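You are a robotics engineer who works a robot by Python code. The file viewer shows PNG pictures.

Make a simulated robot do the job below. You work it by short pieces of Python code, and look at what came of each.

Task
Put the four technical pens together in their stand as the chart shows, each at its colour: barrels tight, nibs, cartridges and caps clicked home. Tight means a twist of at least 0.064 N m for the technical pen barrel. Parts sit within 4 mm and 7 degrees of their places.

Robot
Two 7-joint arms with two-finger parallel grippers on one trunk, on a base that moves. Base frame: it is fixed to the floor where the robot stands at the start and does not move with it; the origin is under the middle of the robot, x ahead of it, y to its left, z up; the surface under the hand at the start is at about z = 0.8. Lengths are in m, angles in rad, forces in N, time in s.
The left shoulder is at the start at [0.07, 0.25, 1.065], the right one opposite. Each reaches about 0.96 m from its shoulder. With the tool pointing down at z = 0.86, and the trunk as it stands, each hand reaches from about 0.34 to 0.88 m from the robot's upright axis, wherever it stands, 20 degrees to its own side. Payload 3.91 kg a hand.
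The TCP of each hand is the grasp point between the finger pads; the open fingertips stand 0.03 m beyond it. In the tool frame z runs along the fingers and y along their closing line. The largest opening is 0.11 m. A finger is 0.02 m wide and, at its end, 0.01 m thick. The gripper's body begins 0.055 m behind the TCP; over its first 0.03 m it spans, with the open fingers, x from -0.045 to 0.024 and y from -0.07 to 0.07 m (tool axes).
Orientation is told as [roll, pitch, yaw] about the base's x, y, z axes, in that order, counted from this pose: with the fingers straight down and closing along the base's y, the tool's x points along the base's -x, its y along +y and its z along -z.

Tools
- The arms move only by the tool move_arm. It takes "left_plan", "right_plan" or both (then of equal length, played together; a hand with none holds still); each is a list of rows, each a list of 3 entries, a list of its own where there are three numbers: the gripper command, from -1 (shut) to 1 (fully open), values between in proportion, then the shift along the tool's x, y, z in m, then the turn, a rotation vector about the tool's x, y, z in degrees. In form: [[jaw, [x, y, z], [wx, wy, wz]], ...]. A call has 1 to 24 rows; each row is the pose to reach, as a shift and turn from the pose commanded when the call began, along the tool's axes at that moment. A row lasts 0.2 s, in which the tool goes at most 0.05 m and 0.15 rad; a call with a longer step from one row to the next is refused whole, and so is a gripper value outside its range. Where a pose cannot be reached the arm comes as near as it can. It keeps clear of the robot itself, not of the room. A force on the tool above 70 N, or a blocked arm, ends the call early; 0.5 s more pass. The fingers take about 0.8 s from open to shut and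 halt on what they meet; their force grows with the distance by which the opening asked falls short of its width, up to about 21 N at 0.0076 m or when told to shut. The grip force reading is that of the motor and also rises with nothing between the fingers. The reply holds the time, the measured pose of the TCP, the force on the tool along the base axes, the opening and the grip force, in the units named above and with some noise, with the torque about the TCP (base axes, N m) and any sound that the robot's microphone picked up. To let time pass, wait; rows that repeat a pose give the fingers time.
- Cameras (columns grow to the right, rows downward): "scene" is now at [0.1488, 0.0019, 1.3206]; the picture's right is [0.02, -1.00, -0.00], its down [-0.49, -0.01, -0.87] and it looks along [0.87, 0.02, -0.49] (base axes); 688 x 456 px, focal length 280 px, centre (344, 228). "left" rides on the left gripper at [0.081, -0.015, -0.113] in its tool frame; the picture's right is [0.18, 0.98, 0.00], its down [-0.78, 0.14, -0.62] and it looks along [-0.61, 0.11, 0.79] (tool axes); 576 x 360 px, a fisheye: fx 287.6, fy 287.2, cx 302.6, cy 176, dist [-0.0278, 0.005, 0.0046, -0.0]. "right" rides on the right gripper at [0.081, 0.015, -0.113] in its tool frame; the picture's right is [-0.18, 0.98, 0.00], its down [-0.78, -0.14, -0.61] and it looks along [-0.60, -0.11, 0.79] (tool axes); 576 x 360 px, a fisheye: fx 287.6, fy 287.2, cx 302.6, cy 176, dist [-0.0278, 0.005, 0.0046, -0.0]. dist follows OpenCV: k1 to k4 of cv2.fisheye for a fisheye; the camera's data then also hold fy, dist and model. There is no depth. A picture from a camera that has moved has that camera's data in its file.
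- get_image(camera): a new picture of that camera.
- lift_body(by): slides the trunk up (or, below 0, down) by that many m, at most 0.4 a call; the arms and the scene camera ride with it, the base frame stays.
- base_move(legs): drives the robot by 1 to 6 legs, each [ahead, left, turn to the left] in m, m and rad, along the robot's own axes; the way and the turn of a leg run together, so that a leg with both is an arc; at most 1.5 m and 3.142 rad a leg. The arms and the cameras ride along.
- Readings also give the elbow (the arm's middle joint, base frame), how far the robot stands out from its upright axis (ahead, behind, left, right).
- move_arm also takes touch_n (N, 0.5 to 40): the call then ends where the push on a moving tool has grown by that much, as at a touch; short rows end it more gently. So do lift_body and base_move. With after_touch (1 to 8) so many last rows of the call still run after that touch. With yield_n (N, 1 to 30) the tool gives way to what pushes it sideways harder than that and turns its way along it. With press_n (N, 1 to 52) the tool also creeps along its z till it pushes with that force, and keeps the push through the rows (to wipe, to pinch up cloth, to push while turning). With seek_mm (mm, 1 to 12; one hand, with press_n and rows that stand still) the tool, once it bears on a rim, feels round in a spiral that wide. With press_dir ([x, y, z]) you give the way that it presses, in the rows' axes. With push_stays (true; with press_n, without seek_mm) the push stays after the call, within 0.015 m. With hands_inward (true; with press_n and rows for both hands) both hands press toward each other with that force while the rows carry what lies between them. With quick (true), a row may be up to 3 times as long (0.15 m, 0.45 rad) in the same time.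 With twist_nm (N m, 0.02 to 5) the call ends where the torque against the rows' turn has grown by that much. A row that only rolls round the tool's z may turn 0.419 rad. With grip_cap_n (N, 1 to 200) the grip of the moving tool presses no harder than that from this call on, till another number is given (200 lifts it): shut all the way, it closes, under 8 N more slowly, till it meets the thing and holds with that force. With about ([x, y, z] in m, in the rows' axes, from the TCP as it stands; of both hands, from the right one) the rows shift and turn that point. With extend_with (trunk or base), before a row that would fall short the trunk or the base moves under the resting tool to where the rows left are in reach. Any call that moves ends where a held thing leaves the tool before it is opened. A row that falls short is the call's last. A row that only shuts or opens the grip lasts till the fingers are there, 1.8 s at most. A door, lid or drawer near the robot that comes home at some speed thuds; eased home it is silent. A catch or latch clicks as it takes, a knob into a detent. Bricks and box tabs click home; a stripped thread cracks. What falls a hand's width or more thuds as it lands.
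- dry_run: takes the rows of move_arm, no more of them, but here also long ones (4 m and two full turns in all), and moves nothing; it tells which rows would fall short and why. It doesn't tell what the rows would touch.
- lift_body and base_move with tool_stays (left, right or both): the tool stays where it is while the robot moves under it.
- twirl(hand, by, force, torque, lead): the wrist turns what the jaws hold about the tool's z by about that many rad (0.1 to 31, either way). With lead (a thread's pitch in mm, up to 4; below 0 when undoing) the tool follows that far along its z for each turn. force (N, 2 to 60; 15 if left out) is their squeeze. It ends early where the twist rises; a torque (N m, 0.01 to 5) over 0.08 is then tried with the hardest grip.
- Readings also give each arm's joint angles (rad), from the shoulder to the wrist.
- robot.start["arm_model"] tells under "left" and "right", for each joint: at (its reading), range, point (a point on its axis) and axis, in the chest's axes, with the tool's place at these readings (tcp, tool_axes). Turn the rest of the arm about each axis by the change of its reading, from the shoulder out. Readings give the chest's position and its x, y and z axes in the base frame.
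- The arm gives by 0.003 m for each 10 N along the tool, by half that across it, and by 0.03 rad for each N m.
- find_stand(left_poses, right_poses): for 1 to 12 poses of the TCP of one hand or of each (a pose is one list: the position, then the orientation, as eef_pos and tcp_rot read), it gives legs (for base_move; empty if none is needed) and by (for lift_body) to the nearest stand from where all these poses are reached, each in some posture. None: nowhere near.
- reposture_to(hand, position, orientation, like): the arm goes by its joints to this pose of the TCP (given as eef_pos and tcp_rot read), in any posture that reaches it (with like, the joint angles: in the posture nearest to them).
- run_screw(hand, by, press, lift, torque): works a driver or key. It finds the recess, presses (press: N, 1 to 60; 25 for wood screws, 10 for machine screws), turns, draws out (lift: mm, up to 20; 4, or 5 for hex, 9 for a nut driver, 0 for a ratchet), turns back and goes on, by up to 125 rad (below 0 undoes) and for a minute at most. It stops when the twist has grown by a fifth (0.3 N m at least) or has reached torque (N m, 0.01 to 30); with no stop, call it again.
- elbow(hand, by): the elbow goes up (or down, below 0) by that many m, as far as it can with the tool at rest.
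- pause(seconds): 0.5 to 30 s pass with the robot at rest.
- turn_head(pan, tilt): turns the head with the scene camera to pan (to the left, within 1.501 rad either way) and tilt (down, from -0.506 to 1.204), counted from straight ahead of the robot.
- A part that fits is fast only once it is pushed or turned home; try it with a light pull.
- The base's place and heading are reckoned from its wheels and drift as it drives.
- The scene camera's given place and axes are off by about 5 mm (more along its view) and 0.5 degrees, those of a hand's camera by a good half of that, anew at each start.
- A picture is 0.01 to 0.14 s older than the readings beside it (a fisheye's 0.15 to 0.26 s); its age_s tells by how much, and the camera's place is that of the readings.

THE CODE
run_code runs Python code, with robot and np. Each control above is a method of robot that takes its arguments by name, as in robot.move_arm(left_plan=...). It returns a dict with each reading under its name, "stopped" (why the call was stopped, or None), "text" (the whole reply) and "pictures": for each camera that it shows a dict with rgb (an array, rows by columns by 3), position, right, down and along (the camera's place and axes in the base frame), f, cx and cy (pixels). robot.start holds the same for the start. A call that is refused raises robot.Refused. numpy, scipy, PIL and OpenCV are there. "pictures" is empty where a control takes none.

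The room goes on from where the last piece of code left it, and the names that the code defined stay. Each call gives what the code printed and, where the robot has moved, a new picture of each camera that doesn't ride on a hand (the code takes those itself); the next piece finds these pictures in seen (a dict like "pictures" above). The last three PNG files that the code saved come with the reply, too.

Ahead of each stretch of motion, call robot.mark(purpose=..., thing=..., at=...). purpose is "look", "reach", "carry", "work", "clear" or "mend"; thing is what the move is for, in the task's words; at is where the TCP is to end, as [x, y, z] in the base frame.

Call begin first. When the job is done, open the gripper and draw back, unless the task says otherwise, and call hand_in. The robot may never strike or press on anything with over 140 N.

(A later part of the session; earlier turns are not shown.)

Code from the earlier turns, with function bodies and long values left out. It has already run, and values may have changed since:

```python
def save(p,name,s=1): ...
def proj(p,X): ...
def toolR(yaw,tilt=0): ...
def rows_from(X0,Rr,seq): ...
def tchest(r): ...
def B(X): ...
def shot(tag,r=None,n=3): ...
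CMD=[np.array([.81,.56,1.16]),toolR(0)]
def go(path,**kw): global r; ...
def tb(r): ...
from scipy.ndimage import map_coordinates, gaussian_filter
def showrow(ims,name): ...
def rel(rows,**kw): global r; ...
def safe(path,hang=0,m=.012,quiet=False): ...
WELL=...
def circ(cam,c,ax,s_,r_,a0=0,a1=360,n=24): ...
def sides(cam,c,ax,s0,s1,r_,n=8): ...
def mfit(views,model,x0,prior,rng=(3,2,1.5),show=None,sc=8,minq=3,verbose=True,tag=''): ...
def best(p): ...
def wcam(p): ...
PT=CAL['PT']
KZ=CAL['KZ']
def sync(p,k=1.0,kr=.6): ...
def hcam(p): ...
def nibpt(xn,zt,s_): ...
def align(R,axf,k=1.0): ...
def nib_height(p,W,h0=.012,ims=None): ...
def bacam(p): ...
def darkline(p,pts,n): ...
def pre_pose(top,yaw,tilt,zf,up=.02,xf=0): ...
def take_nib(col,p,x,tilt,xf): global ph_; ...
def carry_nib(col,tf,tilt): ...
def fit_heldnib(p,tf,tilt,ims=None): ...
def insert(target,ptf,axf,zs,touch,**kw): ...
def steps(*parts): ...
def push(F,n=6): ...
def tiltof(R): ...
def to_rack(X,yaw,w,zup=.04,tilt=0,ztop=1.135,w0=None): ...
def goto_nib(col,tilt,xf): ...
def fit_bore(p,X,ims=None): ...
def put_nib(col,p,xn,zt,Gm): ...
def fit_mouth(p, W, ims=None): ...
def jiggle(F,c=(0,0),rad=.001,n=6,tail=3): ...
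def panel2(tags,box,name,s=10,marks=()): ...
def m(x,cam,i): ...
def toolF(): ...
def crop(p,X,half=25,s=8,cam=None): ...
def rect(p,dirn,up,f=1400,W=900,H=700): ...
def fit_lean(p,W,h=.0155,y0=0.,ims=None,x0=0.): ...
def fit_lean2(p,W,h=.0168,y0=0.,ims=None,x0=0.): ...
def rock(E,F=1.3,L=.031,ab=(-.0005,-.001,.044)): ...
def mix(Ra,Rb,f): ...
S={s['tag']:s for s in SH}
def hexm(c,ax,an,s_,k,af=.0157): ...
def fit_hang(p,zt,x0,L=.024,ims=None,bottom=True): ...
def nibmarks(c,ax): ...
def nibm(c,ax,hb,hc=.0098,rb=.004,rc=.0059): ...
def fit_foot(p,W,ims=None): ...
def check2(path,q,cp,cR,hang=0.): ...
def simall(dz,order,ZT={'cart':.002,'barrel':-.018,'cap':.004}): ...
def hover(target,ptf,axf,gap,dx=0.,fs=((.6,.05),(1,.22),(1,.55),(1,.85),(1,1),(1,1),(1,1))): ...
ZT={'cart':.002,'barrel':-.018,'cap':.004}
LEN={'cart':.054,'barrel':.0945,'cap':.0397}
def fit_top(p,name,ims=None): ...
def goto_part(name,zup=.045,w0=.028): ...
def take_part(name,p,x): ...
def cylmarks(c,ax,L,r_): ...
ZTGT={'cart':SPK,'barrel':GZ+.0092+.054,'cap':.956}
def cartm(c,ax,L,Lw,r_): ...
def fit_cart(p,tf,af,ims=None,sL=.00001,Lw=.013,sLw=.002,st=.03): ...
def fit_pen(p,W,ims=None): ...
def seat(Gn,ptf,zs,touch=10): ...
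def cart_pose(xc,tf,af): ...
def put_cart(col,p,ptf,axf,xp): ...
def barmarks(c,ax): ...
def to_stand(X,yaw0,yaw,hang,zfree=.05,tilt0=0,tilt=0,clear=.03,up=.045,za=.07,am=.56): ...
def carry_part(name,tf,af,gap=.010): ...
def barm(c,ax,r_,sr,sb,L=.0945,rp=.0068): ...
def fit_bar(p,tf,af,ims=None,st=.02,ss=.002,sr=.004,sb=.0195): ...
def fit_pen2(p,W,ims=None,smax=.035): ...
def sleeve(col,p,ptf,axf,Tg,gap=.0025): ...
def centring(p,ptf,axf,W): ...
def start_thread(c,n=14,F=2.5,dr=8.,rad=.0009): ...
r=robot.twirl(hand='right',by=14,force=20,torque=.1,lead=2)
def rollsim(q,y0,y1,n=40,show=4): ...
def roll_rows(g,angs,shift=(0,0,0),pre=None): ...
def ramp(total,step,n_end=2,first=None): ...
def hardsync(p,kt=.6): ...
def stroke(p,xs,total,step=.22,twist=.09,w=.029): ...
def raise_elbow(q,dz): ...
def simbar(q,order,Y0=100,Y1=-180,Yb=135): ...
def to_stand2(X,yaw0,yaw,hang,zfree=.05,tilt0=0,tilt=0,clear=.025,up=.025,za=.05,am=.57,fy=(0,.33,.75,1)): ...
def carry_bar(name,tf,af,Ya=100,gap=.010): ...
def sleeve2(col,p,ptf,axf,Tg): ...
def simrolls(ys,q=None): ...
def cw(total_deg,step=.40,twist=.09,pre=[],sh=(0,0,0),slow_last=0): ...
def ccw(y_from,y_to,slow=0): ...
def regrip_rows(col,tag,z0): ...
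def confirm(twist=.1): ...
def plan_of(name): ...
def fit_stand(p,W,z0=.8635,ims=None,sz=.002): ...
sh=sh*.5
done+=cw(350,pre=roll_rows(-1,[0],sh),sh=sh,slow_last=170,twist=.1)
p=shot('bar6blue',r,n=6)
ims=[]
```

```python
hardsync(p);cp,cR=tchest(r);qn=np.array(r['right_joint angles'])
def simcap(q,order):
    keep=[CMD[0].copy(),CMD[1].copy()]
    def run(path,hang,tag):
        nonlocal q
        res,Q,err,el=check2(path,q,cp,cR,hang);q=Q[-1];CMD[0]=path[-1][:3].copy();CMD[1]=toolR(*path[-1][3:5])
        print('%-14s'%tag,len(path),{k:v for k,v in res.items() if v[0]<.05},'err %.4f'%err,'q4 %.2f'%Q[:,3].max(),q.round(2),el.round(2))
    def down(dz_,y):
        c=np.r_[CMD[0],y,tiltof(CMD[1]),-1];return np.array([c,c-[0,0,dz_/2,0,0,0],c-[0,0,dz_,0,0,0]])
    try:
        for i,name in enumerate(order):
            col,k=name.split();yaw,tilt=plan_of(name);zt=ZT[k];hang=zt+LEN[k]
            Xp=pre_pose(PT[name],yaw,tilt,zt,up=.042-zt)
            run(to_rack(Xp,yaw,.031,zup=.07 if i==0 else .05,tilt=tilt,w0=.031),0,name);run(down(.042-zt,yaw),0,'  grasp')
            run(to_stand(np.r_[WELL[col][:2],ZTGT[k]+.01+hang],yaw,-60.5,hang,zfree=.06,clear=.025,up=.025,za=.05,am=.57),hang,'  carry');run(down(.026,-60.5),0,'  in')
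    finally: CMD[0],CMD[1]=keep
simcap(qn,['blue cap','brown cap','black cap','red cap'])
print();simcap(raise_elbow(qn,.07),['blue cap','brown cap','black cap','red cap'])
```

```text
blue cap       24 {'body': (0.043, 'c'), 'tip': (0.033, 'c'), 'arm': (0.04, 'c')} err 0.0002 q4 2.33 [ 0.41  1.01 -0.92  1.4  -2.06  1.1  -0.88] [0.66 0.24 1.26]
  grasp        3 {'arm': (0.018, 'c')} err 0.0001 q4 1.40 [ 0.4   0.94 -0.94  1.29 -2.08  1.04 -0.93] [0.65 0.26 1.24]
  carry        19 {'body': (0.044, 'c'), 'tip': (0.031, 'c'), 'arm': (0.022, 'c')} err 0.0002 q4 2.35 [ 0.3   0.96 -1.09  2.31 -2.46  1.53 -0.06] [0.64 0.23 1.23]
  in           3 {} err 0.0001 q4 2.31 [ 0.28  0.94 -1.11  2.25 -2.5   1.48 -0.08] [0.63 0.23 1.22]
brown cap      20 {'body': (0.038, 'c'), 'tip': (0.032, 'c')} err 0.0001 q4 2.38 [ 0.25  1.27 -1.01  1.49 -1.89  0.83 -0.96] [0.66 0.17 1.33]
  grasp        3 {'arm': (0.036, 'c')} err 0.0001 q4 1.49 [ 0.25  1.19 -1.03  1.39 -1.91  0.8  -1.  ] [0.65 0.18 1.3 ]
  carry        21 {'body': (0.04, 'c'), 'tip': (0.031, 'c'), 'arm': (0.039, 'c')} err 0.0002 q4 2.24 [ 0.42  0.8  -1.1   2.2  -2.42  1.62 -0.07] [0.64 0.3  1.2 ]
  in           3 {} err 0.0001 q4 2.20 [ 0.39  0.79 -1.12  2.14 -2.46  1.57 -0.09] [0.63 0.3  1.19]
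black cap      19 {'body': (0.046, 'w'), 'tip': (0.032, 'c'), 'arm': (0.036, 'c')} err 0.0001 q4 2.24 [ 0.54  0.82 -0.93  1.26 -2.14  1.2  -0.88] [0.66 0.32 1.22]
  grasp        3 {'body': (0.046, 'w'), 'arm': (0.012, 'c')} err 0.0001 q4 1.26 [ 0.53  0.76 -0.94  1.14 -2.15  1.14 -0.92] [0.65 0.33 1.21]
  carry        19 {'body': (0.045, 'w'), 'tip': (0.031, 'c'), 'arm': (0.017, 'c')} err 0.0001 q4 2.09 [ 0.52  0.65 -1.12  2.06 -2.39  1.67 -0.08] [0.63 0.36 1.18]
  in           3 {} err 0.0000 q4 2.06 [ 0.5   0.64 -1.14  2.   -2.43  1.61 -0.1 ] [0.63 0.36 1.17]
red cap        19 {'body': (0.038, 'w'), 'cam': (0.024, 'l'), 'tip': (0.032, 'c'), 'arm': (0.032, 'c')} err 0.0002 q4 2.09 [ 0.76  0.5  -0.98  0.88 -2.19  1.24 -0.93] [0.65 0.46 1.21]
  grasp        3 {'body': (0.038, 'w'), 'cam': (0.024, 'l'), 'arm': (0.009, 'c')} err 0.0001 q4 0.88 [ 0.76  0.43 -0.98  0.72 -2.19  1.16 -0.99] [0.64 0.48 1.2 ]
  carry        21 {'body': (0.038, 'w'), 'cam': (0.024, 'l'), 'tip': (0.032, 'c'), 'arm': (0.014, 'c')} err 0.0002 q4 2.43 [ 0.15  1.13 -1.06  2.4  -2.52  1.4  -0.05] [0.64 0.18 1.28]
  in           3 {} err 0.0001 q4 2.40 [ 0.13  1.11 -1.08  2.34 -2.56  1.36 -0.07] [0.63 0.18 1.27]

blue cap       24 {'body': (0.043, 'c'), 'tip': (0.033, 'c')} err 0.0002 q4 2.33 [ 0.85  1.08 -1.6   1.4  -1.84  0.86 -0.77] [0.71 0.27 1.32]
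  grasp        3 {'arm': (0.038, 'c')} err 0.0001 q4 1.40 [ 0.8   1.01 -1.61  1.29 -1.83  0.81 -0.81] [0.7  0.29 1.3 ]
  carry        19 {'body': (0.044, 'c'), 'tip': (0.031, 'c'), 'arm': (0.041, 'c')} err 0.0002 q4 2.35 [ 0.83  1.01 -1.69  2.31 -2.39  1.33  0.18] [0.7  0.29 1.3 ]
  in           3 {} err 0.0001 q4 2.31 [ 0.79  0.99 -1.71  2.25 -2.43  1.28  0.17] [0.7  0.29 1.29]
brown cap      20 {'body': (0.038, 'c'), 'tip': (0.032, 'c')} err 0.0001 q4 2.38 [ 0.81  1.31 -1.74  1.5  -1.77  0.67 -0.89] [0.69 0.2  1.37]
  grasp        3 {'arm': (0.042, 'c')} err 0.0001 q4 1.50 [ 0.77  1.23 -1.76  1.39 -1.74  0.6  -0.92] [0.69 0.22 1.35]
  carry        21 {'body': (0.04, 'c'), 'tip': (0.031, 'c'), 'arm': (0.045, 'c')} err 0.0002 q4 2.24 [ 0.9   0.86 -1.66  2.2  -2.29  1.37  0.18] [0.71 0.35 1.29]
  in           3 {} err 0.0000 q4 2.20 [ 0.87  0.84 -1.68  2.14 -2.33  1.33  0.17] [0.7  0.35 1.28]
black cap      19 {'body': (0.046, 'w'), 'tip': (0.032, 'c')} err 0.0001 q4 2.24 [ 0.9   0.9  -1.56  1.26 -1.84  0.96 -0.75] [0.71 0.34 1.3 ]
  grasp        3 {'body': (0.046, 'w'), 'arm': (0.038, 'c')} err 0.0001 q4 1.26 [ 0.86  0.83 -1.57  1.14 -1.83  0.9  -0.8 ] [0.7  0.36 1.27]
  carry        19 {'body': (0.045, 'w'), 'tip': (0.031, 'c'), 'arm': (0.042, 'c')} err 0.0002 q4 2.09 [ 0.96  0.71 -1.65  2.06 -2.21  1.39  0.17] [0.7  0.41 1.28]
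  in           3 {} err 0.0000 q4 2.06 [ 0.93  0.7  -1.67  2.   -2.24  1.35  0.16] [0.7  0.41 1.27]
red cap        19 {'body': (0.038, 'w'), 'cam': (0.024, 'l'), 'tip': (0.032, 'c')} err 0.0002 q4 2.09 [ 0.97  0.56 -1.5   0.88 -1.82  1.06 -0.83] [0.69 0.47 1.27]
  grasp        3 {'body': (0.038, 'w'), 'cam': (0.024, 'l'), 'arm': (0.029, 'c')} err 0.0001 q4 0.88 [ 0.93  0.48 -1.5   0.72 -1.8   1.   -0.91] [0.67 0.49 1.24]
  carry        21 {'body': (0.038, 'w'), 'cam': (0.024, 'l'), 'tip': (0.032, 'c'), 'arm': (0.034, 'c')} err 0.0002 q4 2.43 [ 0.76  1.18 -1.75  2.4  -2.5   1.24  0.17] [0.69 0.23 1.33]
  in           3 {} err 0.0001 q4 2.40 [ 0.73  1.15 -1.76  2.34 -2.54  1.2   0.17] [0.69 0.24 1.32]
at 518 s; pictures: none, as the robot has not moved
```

```python
robot.mark(purpose="clear",thing="blue barrel",at=B(CMD[0]+[0,0,.07]))
name='blue cap';top=np.r_[PT[name][:2],KZ['cap']];Xg=pre_pose(top,-63.5,0,ZT['cap'],up=0);Xp=Xg+[0,0,.042]
path=to_rack(Xp,-63.5,.031,zup=.07,w0=.033)
robot.mark(purpose="reach",thing=name,at=B(Xg))
go(safe(path,m=.012))
r=robot.elbow(hand='right',by=.07);tb(r)
p=shot('pre_'+name,r,n=5);S[p['tag']]=p;save(p,'right.png',2);X,R=best(p);print(X.round(4),R[:2,2].round(4),Xp.round(4))
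ims=[];x=fit_top(p,name,ims);showrow(ims,'a.png')
```

```text
23 rows {'body': (0.043, 'chart'), 'cam': (0.058, 'chart'), 'wrist': (0.058, 'chart'), 'tip': (0.033, 'chart'), 'arm': (0.043, 'chart')} err 0.0002 qend [ 0.41  1.01 -0.92  1.41 -2.06  1.1  -0.88] el [0.661 0.24  1.258] dq/row 0.22
t 522.7 stop None pos [0.8094 0.5318 0.893 ] yaw -63.4 z-ax [-0.     0.003] F [ 0.1 -0.8  0.3] T [0.   0.01 0.  ] w 0.0316 gf 0.0 q [0.396, 1.014, -0.906, 1.417, -2.063, 1.103, -0.88] el [0.659 0.239 1.256] cz 1.4607
t 524.0 stop None pos [0.8098 0.5319 0.893 ] yaw -63.4 z-ax [0.    0.004] F [0.4 1.1 0.4] T [-0.03 -0.02  0.03] w 0.0316 gf 0.1 q [0.846, 1.091, -1.592, 1.419, -1.85, 0.869, -0.764] el [0.706 0.269 1.325] cz 1.4589
[0.8113 0.532  0.8919] [0.0016 0.0036] [0.8093 0.5308 0.8932]
blue cap [810.28 527.6    8.6    4.82 -14.92] +- [ 0.09  0.12  0.06  6.9  13.01] err 0.34 31
at 524 s; pictures: scene, right.png, a.png
```

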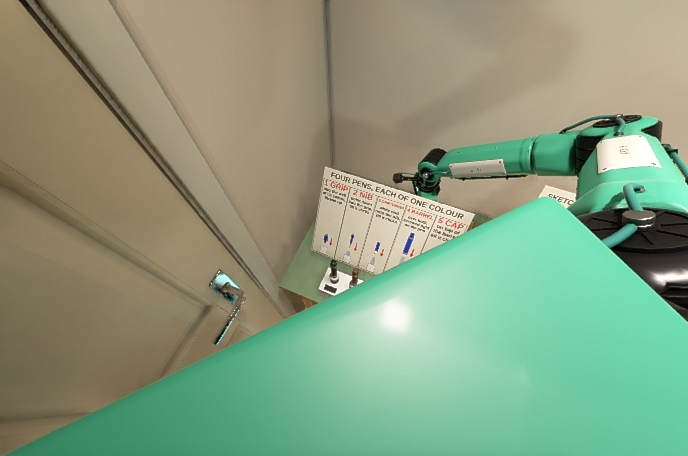

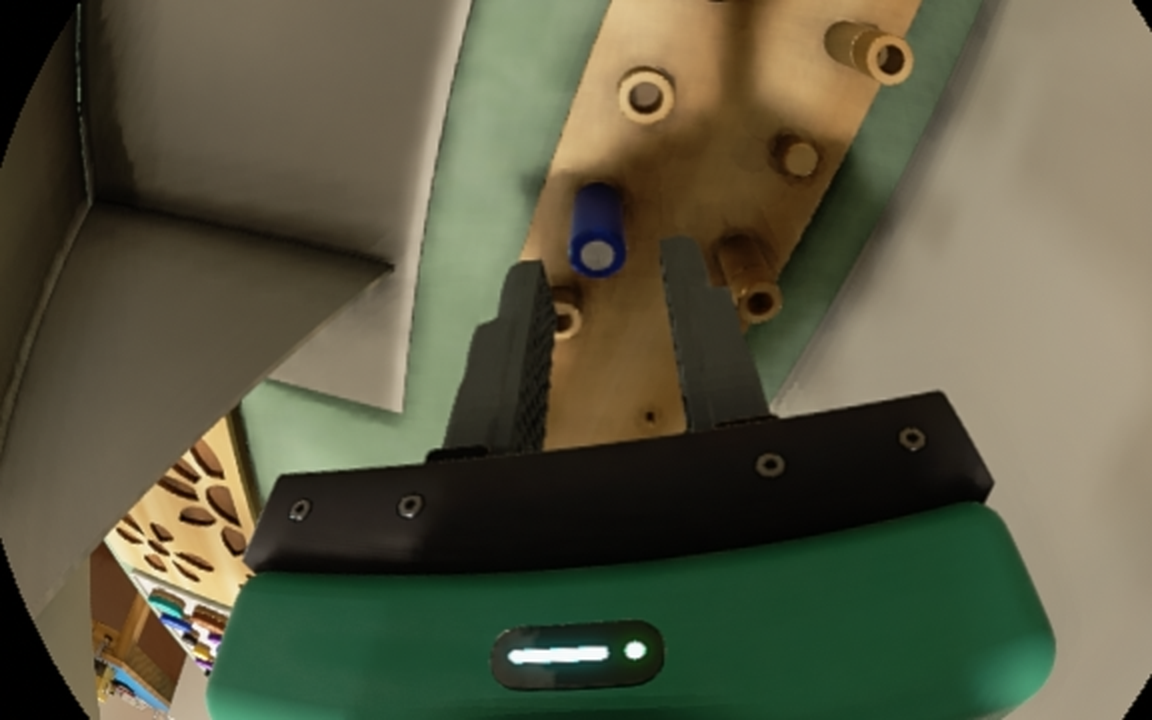

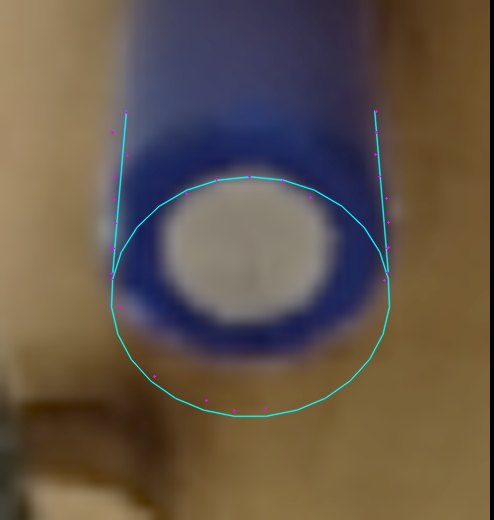

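```python
def fit_captop(p,name,ims=None):
    X=np.array(PT[name]);z=KZ['cap']
    x=mfit([wcam(p)],lambda x,cam,i:[circ(cam,[x[0],x[1],z],[0,0,1],0,x[2],0,360,28)],[X[0],X[1],.0053],[.003,.003,.0003],rng=(5,4,2,1.5),verbose=False)
    def m(x,cam,i):
        cc=[x[0],x[1],z];ax=[0,0,1]
        return [circ(cam,cc,ax,0,x[2],0,360,28),circ(cam,cc,ax,-.0005,x[3],110,250,14),circ(cam,cc,ax,-x[4],x[3],-70,70,14)]+sides(cam,cc,ax,-.004,-.035,x[3],10)
    return mfit([wcam(p)],m,[x[0],x[1],x[2],.0087,.0397],[.001,.001,.0003,.0003,.002],rng=(3,2,1.5),show=ims,sc=10,tag=name)
ims=[];x=fit_captop(p,'blue cap',ims);showrow(ims,'a.png')
```

```text
blue cap [809.13 531.06   5.03   8.36  42.03] +- [0.04 0.05 0.04 0.05 0.33] err 0.20 75
at 524 s; pictures: a.png
```

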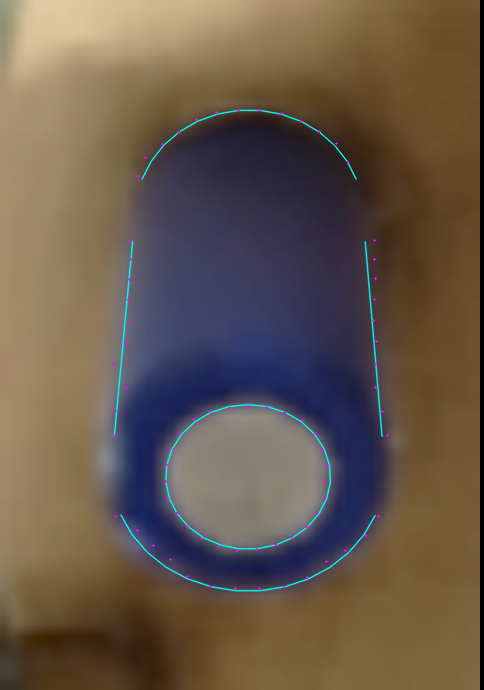

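```python
ph,tf,af=take_part('blue cap',p,x)
assert .0155<r['right_gripper_width']<.0185
p=carry_part('blue cap',tf,af)
save(p,'right.png',2);panel2([p,ph],(265,45,345,195),'a.png',6)
```

```text
t 525.8 stop None pos [0.8066 0.5321 0.8522] yaw -63.4 z-ax [-0.003  0.004] F [-0.9 -0.9  0.8] T [-0.01  0.06  0.  ] w 0.0173 gf 21.3 q [0.792, 1.023, -1.592, 1.314, -1.843, 0.81, -0.796] el [0.701 0.288 1.302] cz 1.459
top in fingers [-0.0011  0.0007  0.005 ] axis [-0.004  0.     1.   ] w 0.0173
19 rows {'body': (0.044, 'chart'), 'cam': (0.059, 'chart'), 'wrist': (0.055, 'chart'), 'tip': (0.031, 'chart'), 'arm': (0.038, 'chart')} err 0.0002 qend [ 0.81  1.01 -1.67  2.32 -2.39  1.34  0.18] el [0.703 0.289 1.301] dq/row 0.13
t 529.7 stop None pos [0.4837 0.5725 1.0112] yaw -60.4 z-ax [ 0.    -0.002] F [-0.   1.   0.3] T [-0.01 -0.02 -0.01] w 0.0172 gf 20.3 q [0.827, 1.011, -1.693, 2.325, -2.395, 1.335, 0.192] el [0.705 0.292 1.303] cz 1.4585
[0.4854 0.5732 1.0115] [ 0.0015 -0.0022] [0.4861 0.5727 1.0107]
at 530 s; pictures: scene, right.png, a.png
```

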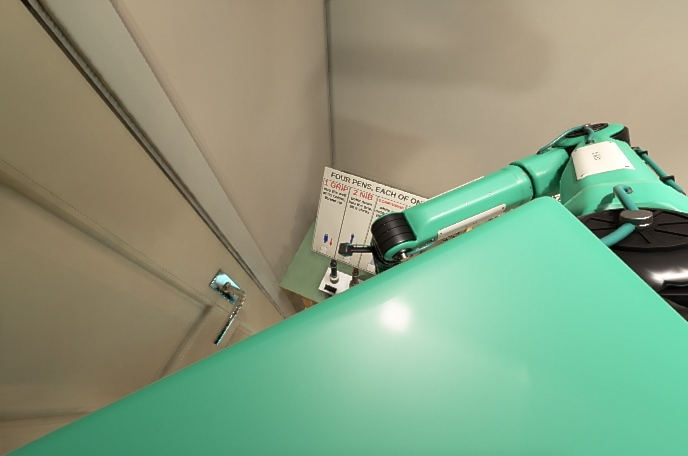

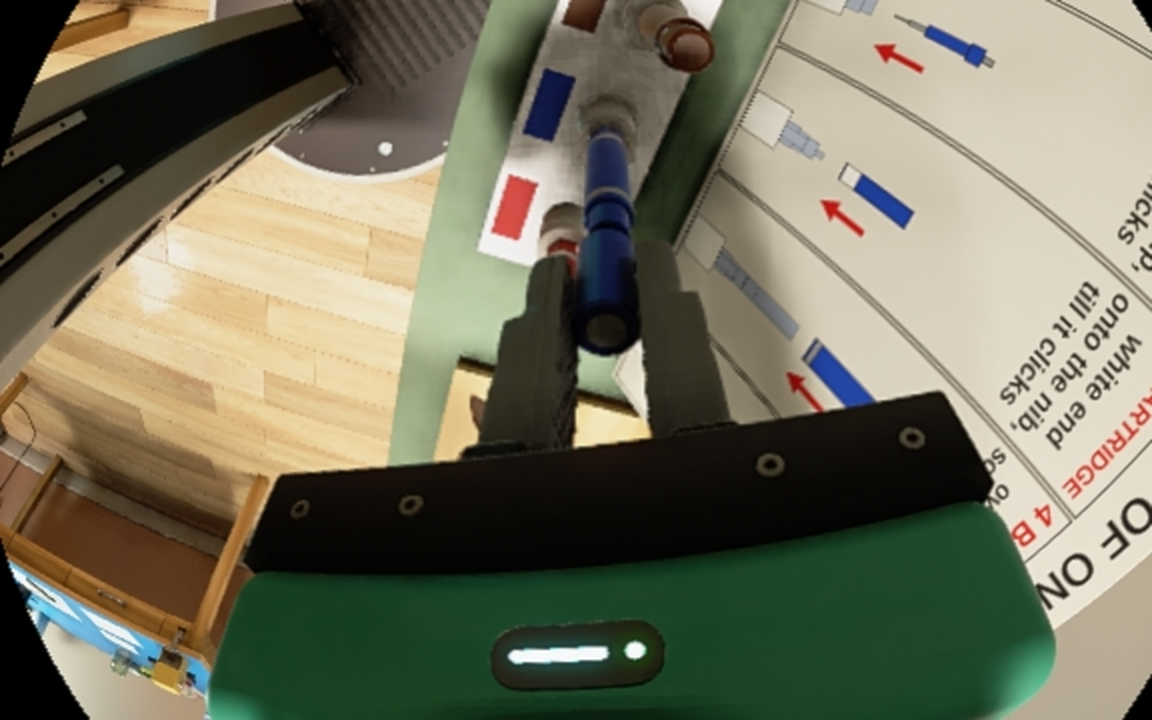

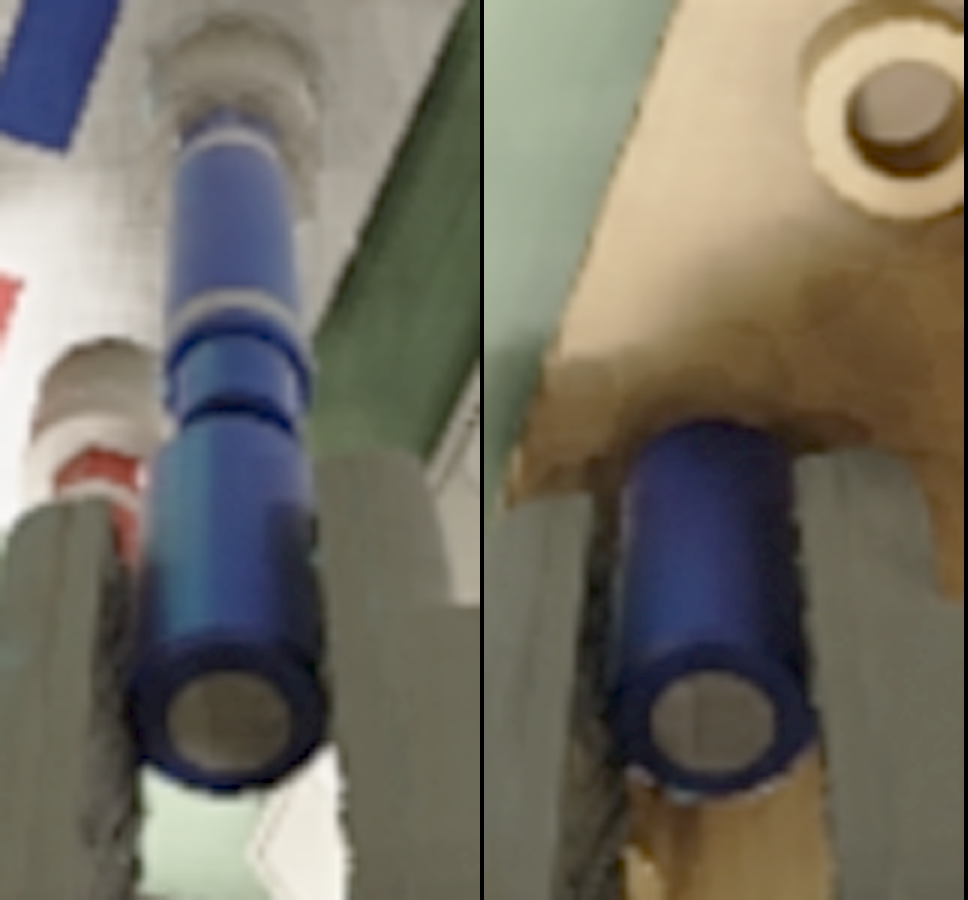

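```python
def capm(c,ax,r_,rd,L=.0397):
    return lambda cam:[circ(cam,c,ax,0,rd,0,360,24),circ(cam,c,ax,.0005,r_,135,225,10),circ(cam,c,ax,L,r_,-70,70,14)]+sides(cam,c,ax,L-.011,L-.001,r_,6)
def fit_cap(p,tf,af,ims=None):
    x=mfit([hcam(p)],lambda x,cam,i:[circ(cam,[x[0],x[1],tf[2]],[0,0,1],0,x[2],0,360,24)],[tf[0],-.0002,.0051],[.002,.001,.0002],rng=(5,3,2),verbose=False)
    return mfit([hcam(p)],lambda x,cam,i:capm([x[0],x[1],tf[2]],[x[2],x[3],1],x[4],x[5])(cam),[x[0],x[1],af[0],0,.0086,.0051],[.002,.001,.02,.005,.0002,.0002],rng=(2.5,2,1.5),show=ims,sc=8,tag='cap')
def fit_post(p,W,ims=None,zb=.8618):
    w=mfit([wcam(p)],lambda x,cam,i:[circ(cam,[x[0],x[1],zb+.0945-.0226],[0,0,1],.0028*s_,.0088,-55,55,10) for s_ in(-1,1)]+sides(cam,[x[0],x[1],zb],[0,0,1],.01,.07,.0088,10),W[:2],[.003,.003],rng=(3,2),verbose=False)
    def m(x,cam,i):
        c=np.array([x[0],x[1],zb+.0945]);ax=np.array([-x[2],-x[3],-1.])
        return barm(c,ax,x[4],.0056,.0198)(cam)[1:5]+sides(cam,c,ax,.026,.088,x[4],16)
    return mfit([wcam(p)],m,[w[0],w[1],0,0,.0087],[.002,.002,.01,.01,.0002],rng=(2,1.5,1.2),show=ims,sc=10,tag='post')
ims=[];xc=fit_cap(p,tf,af,ims);xc0=fit_cap(ph,tf,af,ims);xp=fit_post(p,WELL['blue'],ims);showrow(ims,'a.png')
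X,R=best(p);ptf=np.array([xc[0]+.0397*xc[2],xc[1]+.0397*xc[3],tf[2]+.0397]);print(ptf.round(4),(X+R@ptf).round(4))
```

```text
cap [-0.3  -0.14 12.9  11.54  8.53  5.04] +- [0.06 0.05 3.34 2.35 0.05 0.04] err 0.18 57
cap [-0.26 -0.21 13.39  1.92  8.6   5.03] +- [0.05 0.05 4.19 2.17 0.05 0.04] err 0.21 55
post [487.25 570.5    3.63 -28.64   8.73] +- [0.15 0.13 2.3  1.85 0.06] err 0.22 65
[0.0002 0.0003 0.0447] [0.4856 0.5734 0.9668]
at 530 s; pictures: a.png
```

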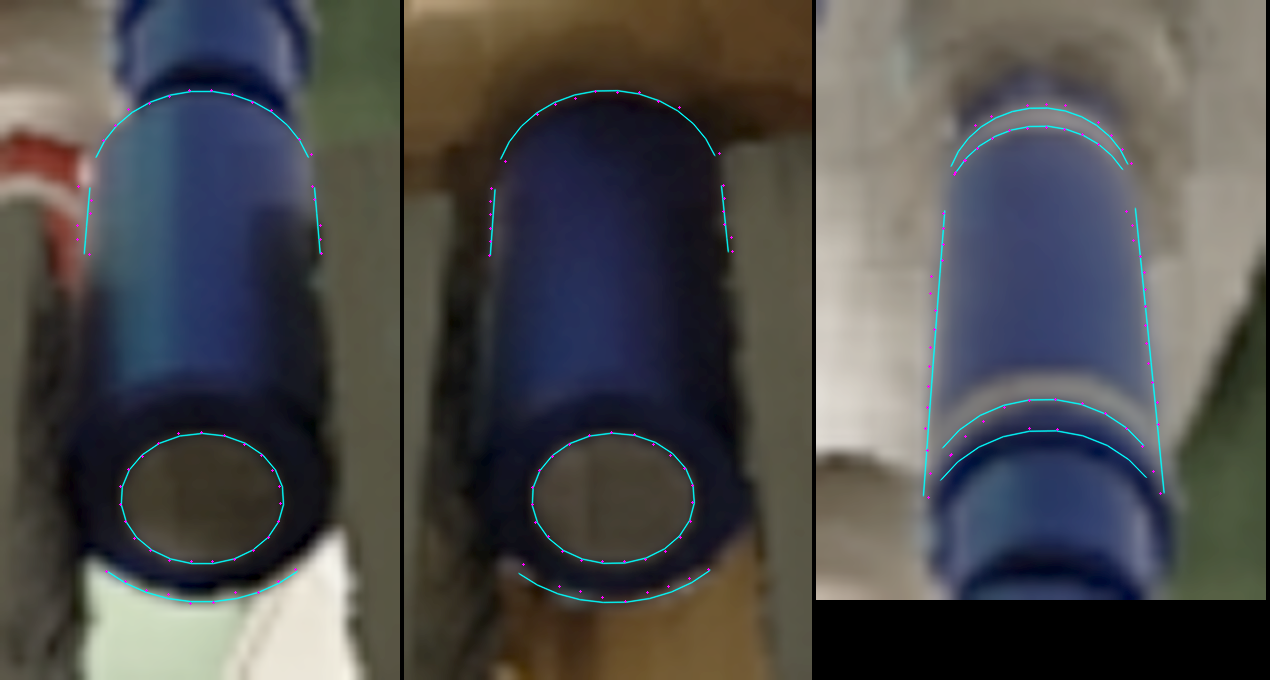

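```python
def fit_post(p,W,ims=None,zb=.8618):
    cam=wcam(p);img=p['rgb'].astype(float);best_=None
    def col(P):
        u=proj(cam,P);return np.stack([map_coordinates(img[...,c],[u[:,1],u[:,0]],order=1) for c in range(3)],1)
    for da in np.arange(-.005,.0051,.0005):
        for dl in np.arange(-.005,.0051,.0005):
            c=[W[0]+da,W[1]+dl,zb+.0945];v=[col(circ(cam,c,[0,0,-1],s_,.0088,-60,60,9)[0]).min(1) for s_ in(.0226,.0175,.029)]
            sc=(v[0]-np.maximum(v[1],v[2])).mean()
            if best_ is None or sc>best_[0]: best_=(sc,c)
    w=best_[1]
    def m(x,cam,i):
        c=np.array([x[0],x[1],zb+.0945]);ax=np.array([-x[2],-x[3],-1.])
        return barm(c,ax,x[4],.0056,.0198)(cam)[1:5]+sides(cam,c,ax,.026,.088,x[4],16)
    return mfit([cam],m,[w[0],w[1],0,0,.0087],[.002,.002,.01,.01,.0002],rng=(1.8,1.5,1.2),show=ims,sc=10,tag='post')
ims=[];xp=fit_post(p,WELL['blue'],ims);showrow(ims,'a.png')
```

```text
post [486.49 573.09  -3.09  -2.46   8.66] +- [0.12 0.11 2.04 1.72 0.06] err 0.22 69
at 530 s; pictures: a.png
```

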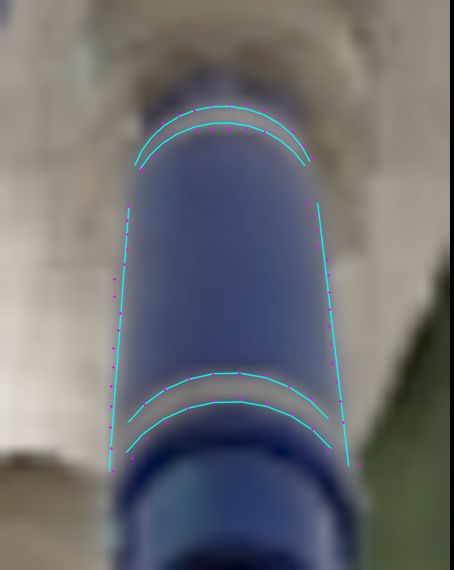

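```python
def put_cap(col,p,ptf,axf,Tg,touch=10):
    sync(p,kr=.7);X0,R0_=CMD[0].copy(),CMD[1].copy();R1=align(R0_,axf);z0=(X0+R0_@ptf)[2];zc=.956
    robot.mark(purpose="work",thing=col+" cap onto its barrel till it clicks",at=B([*WELL[col][:2],.940+ptf[2]]))
    zs=[z0-.002,(z0-.002+zc+.002)/2,zc+.002,zc,zc-.002,zc-.006,zc-.010,zc-.013,zc-.015,zc-.017,zc-.019,zc-.021,zc-.023,zc-.025]
    seq=[(-1,np.r_[Tg[:2],z]-R1@ptf,R1) for z in zs]
    rel(rows_from(X0,R0_,seq),touch_n=touch);CMD[0]=seq[-1][1];CMD[1]=R1
    p1=shot('capin'+col,r,n=6);S[p1['tag']]=p1;X,R=best(p1);print('bottom',(X+R@ptf).round(4),(R@axf).round(3),toolF())
    panel2([p1],(265,55,345,195),'a.png',6);return p1
ptf=np.array([0,0,tf[2]+.0397]);axf=np.array([0,.002,1])
p=put_cap('blue',p,ptf,axf,xp[:2])
```

```text
t 532.8 stop stopped in row 13 (right hand): the force on the tool changed by as much as was asked; the commanded pose now lies on the row's line, as far along as the tool got pos [0.4844 0.5736 0.986 ] yaw -60.4 z-ax [ 0.    -0.002] F [ 1.  -0.5  1.2] T [-0.04 -0.01  0.03] w 0.0172 gf 20.8 q [0.791, 0.988, -1.703, 2.265, -2.431, 1.299, 0.183] el [0.698 0.296 1.29 ] cz 1.4585
   >> heard: snap
   >> stopped in row 13 (right hand): the force on the tool changed by as much as was asked; the commanded pose now lies on the row's line, as far along as the tool got
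bottom [0.4854 0.5738 0.9412] [ 0.003 -0.001 -1.   ] [-1.   0.6 -1.2]
at 533 s; pictures: scene, a.png
```

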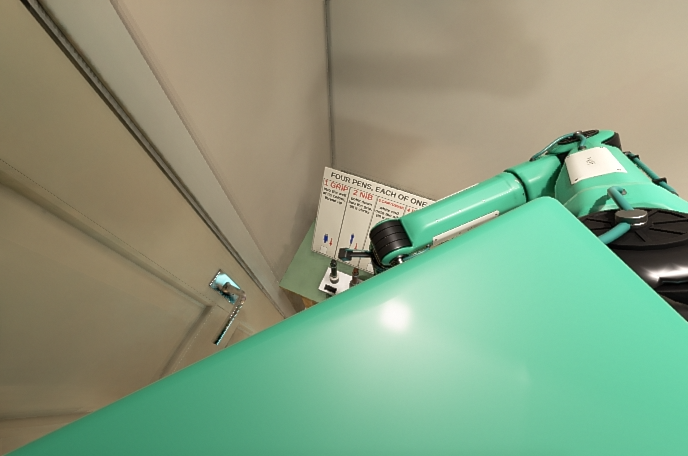

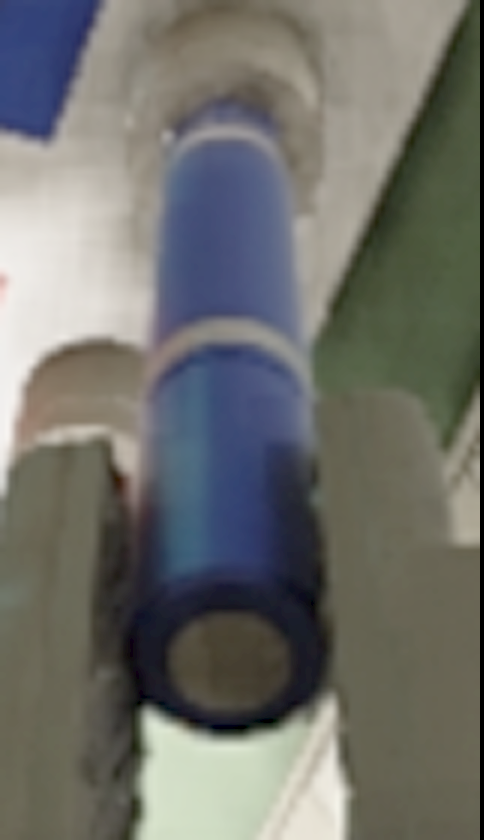

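```python
def goto_cap(name):
    top=np.r_[PT[name][:2],KZ['cap']];Xg=pre_pose(top,-63.5,0,ZT['cap'],up=0);Xp=Xg+[0,0,.042]
    path=to_rack(Xp,-63.5,.031,zup=.05,w0=.034)
    robot.mark(purpose="reach",thing=name,at=B(Xg))
    go(safe(path,m=.012))
    p=shot('pre_'+name,r,n=5);S[p['tag']]=p;save(p,'right.png',2);X,R=best(p);print(X.round(4),R[:2,2].round(4),Xp.round(4))
    ims=[];x=fit_captop(p,name,ims);showrow(ims,'a.png');return p,x
sync(p)
robot.mark(purpose="clear",thing="blue cap",at=B(CMD[0]+[0,0,.05]))
p,x=goto_cap('brown cap')
```

```text
20 rows {'body': (0.038, 'chart'), 'cam': (0.052, 'chart'), 'wrist': (0.052, 'chart'), 'tip': (0.032, 'chart'), 'arm': (0.064, 'chart')} err 0.0001 qend [ 0.82  1.31 -1.73  1.51 -1.77  0.68 -0.89] el [0.688 0.194 1.374] dq/row 0.14
t 537.8 stop None pos [0.7983 0.3915 0.8917] yaw -63.8 z-ax [-0.004  0.   ] F [-0.3 -1.   0.2] T [-0.02 -0.    0.01] w 0.0312 gf 0.0 q [0.806, 1.319, -1.731, 1.517, -1.778, 0.667, -0.88] el [0.687 0.191 1.375] cz 1.4597
[0.7993 0.3922 0.892 ] [-0.0036  0.0004] [0.8015 0.3937 0.8932]
brown cap [798.64 392.7    5.06   8.35  41.73] +- [0.04 0.05 0.04 0.05 0.34] err 0.20 76
at 538 s; pictures: scene, right.png, a.png
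```

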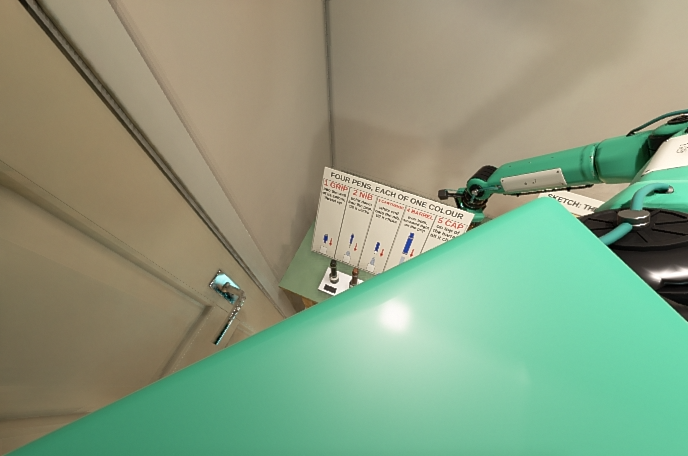

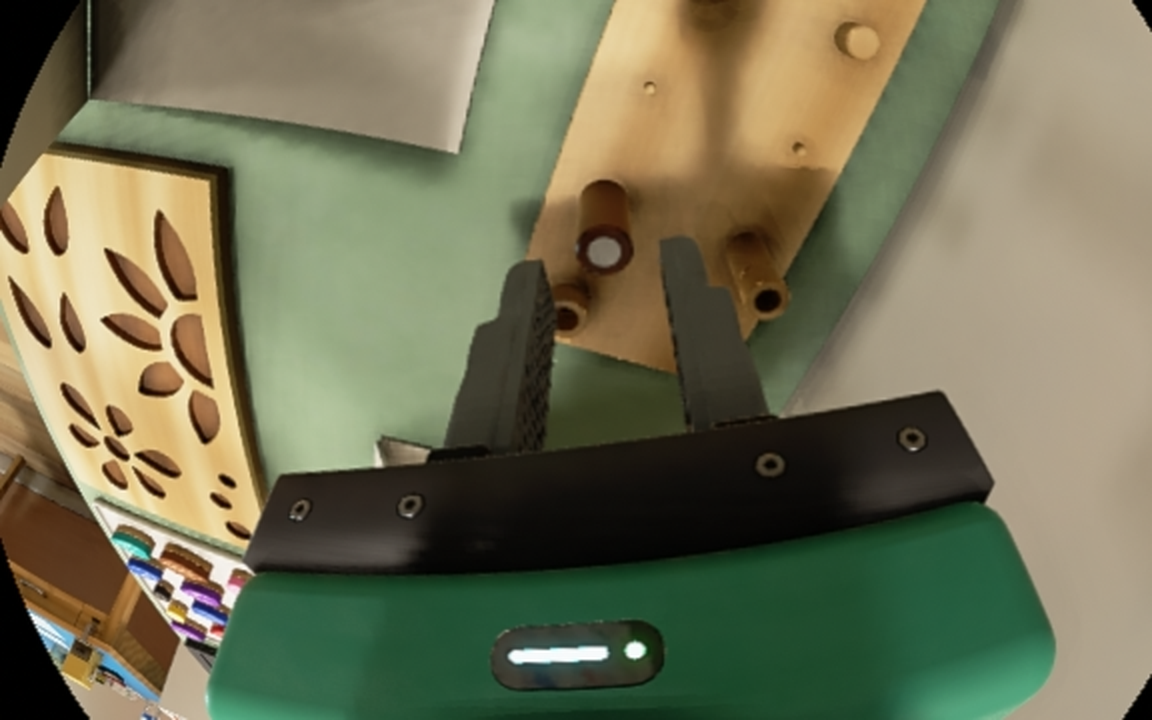

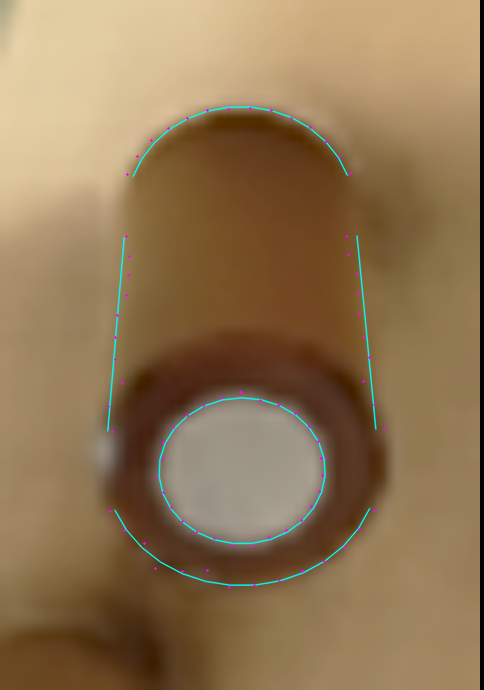

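```python
def fetch_cap(col,p,x):
    global tf,af
    ph,tf,af=take_part(col+' cap',p,x)
    assert .0155<r['right_gripper_width']<.0185
    p=carry_part(col+' cap',tf,af)
    ims=[];xc=fit_cap(p,tf,af,ims);xp=fit_post(p,WELL[col],ims);showrow(ims,'a.png');save(p,'right.png',2)
    X,R=best(p);ptf=np.array([xc[0]+.0397*xc[2]+xc[4]-.00875,(xc[1]+.0397*xc[3])*.5,tf[2]+.0397]);axf=np.array([(xc[2]-.013)*.5+af[0]*.5,0,1])
    print(ptf.round(4),axf.round(3),(X+R@ptf).round(4));return p,ptf,axf,xp
p,ptf,axf,xp=fetch_cap('brown',p,x)
```

```text
t 539.6 stop None pos [0.7988 0.3938 0.8497] yaw -63.2 z-ax [-0.007  0.003] F [-0.  -0.5  0.4] T [-0.02 -0.01  0.  ] w 0.0172 gf 20.7 q [0.75, 1.234, -1.737, 1.401, -1.744, 0.606, -0.923] el [0.691 0.214 1.347] cz 1.4597
top in fingers [-0.0002 -0.0023  0.0029] axis [-0.004  0.004  1.   ] w 0.0172
21 rows {'body': (0.038, 'chart'), 'cam': (0.051, 'chart'), 'wrist': (0.047, 'chart'), 'tip': (0.03, 'chart'), 'arm': (0.041, 'chart')} err 0.0002 qend [ 0.88  0.86 -1.65  2.19 -2.29  1.38  0.18] el [0.706 0.351 1.283] dq/row 0.13
t 544.5 stop None pos [0.489  0.6365 1.0085] yaw -60.7 z-ax [-0.005  0.002] F [0.3 0.2 0.1] T [-0.   -0.01 -0.01] w 0.0172 gf 21.4 q [0.888, 0.869, -1.653, 2.203, -2.293, 1.365, 0.182] el [0.706 0.349 1.288] cz 1.4597
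[0.4906 0.6375 1.0096] [-0.0036  0.0018] [0.4875 0.6377 1.0086]
cap [ 0.09 -0.09 11.36  0.81  8.47  5.01] +- [0.06 0.06 3.68 2.44 0.06 0.05] err 0.20 57
post [488.37 638.12   0.07   0.55   8.52] +- [0.11 0.11 1.95 1.67 0.06] err 0.22 67
[ 0.0003 -0.      0.0426] [-0.003  0.     1.   ] [0.4903 0.6378 0.967 ]
at 545 s; pictures: scene, a.png, right.png
```

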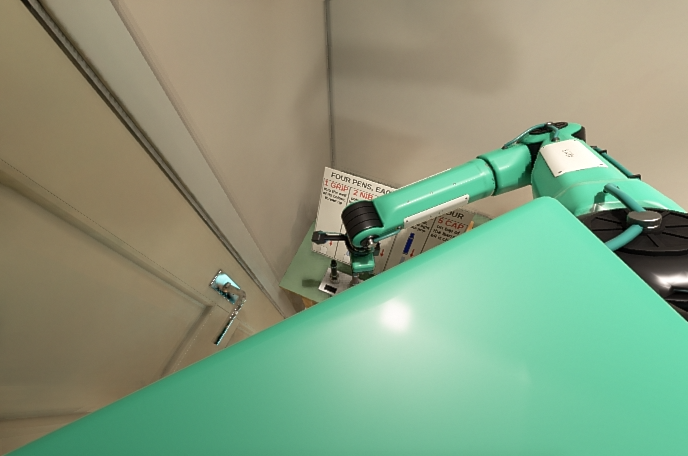

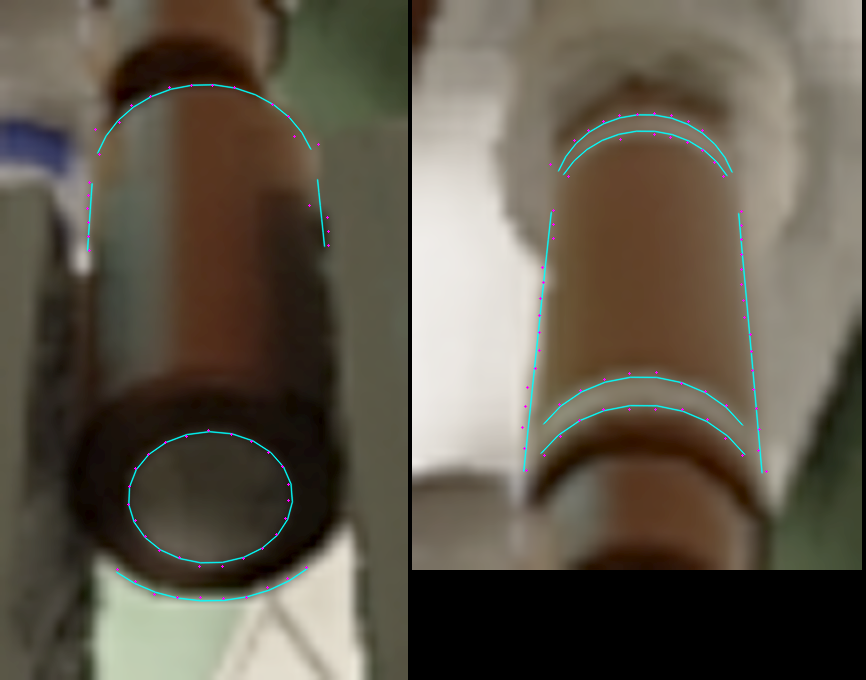

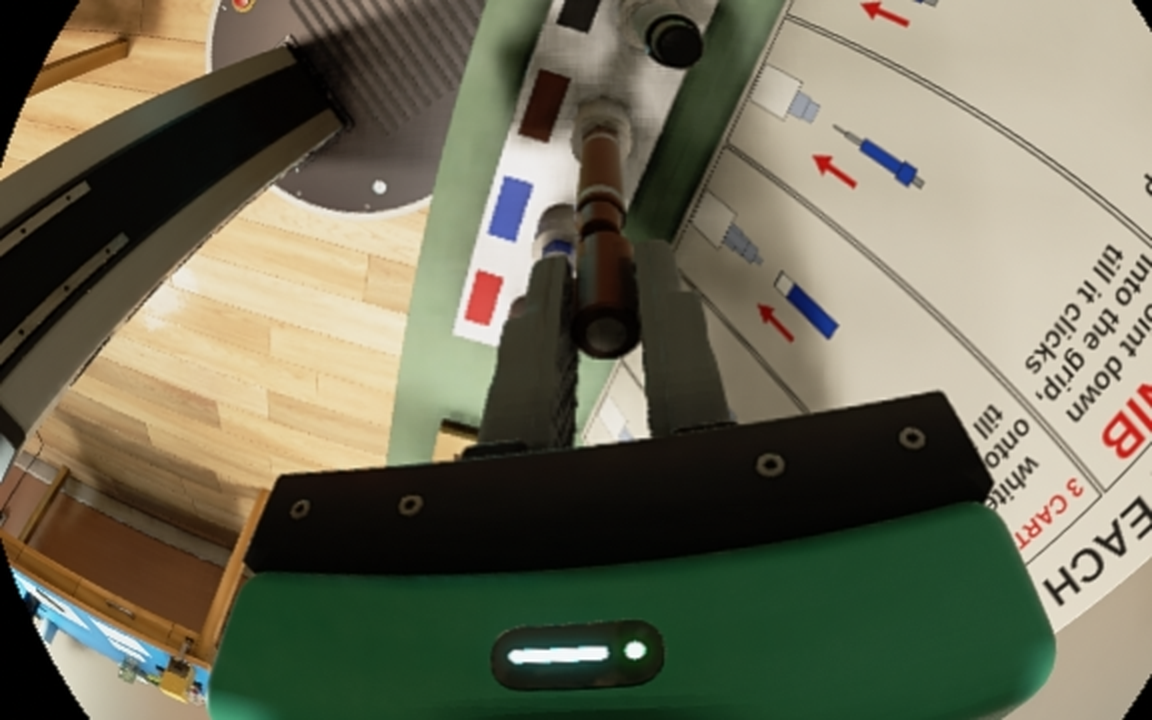

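```python
p=put_cap('brown',p,ptf,axf,xp[:2]+[.0003,0])
```

```text
t 547.3 stop stopped in row 11 (right hand): the force on the tool changed by as much as was asked; the commanded pose now lies on the row's line, as far along as the tool got pos [0.4862 0.6378 0.9844] yaw -60.7 z-ax [-0.005  0.002] F [0.2 0.1 1.3] T [ 0.04 -0.01 -0.02] w 0.0172 gf 21.0 q [0.85, 0.846, -1.667, 2.15, -2.335, 1.33, 0.176] el [0.702 0.35  1.272] cz 1.4596
   >> heard: snap
   >> stopped in row 11 (right hand): the force on the tool changed by as much as was asked; the commanded pose now lies on the row's line, as far along as the tool got
bottom [0.4873 0.6386 0.9419] [-0.002 -0.001 -1.   ] [ 0.   0.2 -1.3]
at 547 s; pictures: scene, a.png
```

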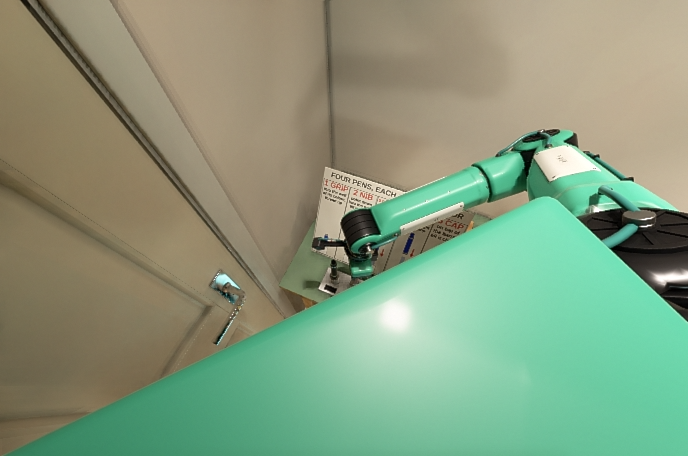

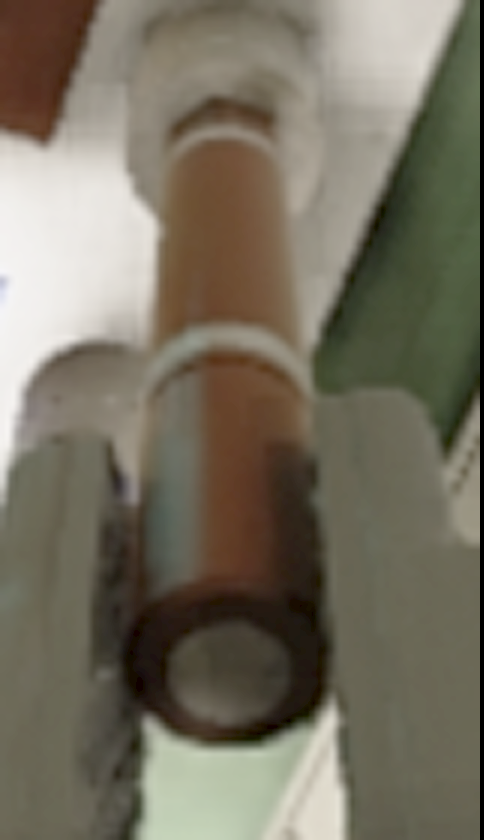

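```python
sync(p)
robot.mark(purpose="clear",thing="brown cap",at=B(CMD[0]+[0,0,.05]))
p,x=goto_cap('red cap')
```

```text
20 rows {'body': (0.038, 'wall'), 'cam': (0.024, 'lwall'), 'wrist': (0.061, 'wall'), 'tip': (0.033, 'chart'), 'arm': (0.054, 'chart')} err 0.0001 qend [ 0.97  0.57 -1.48  0.9  -1.83  1.07 -0.83] el [0.689 0.466 1.265] dq/row 0.15
t 551.4 stop None pos [0.8186 0.7609 0.8923] yaw -63.0 z-ax [ 0.001 -0.   ] F [-0.4  0.6 -0.1] T [-0.01  0.01  0.02] w 0.031 gf 0.0 q [0.953, 0.585, -1.457, 0.932, -1.864, 1.08, -0.815] el [0.688 0.459 1.262] cz 1.4608
[0.8199 0.7607 0.8926] [ 0.0031 -0.0012] [0.8217 0.7607 0.8932]
red cap [820.78 760.67   5.03   8.37  41.16] +- [0.04 0.05 0.04 0.06 0.44] err 0.20 72
at 551 s; pictures: scene, right.png, a.png
```

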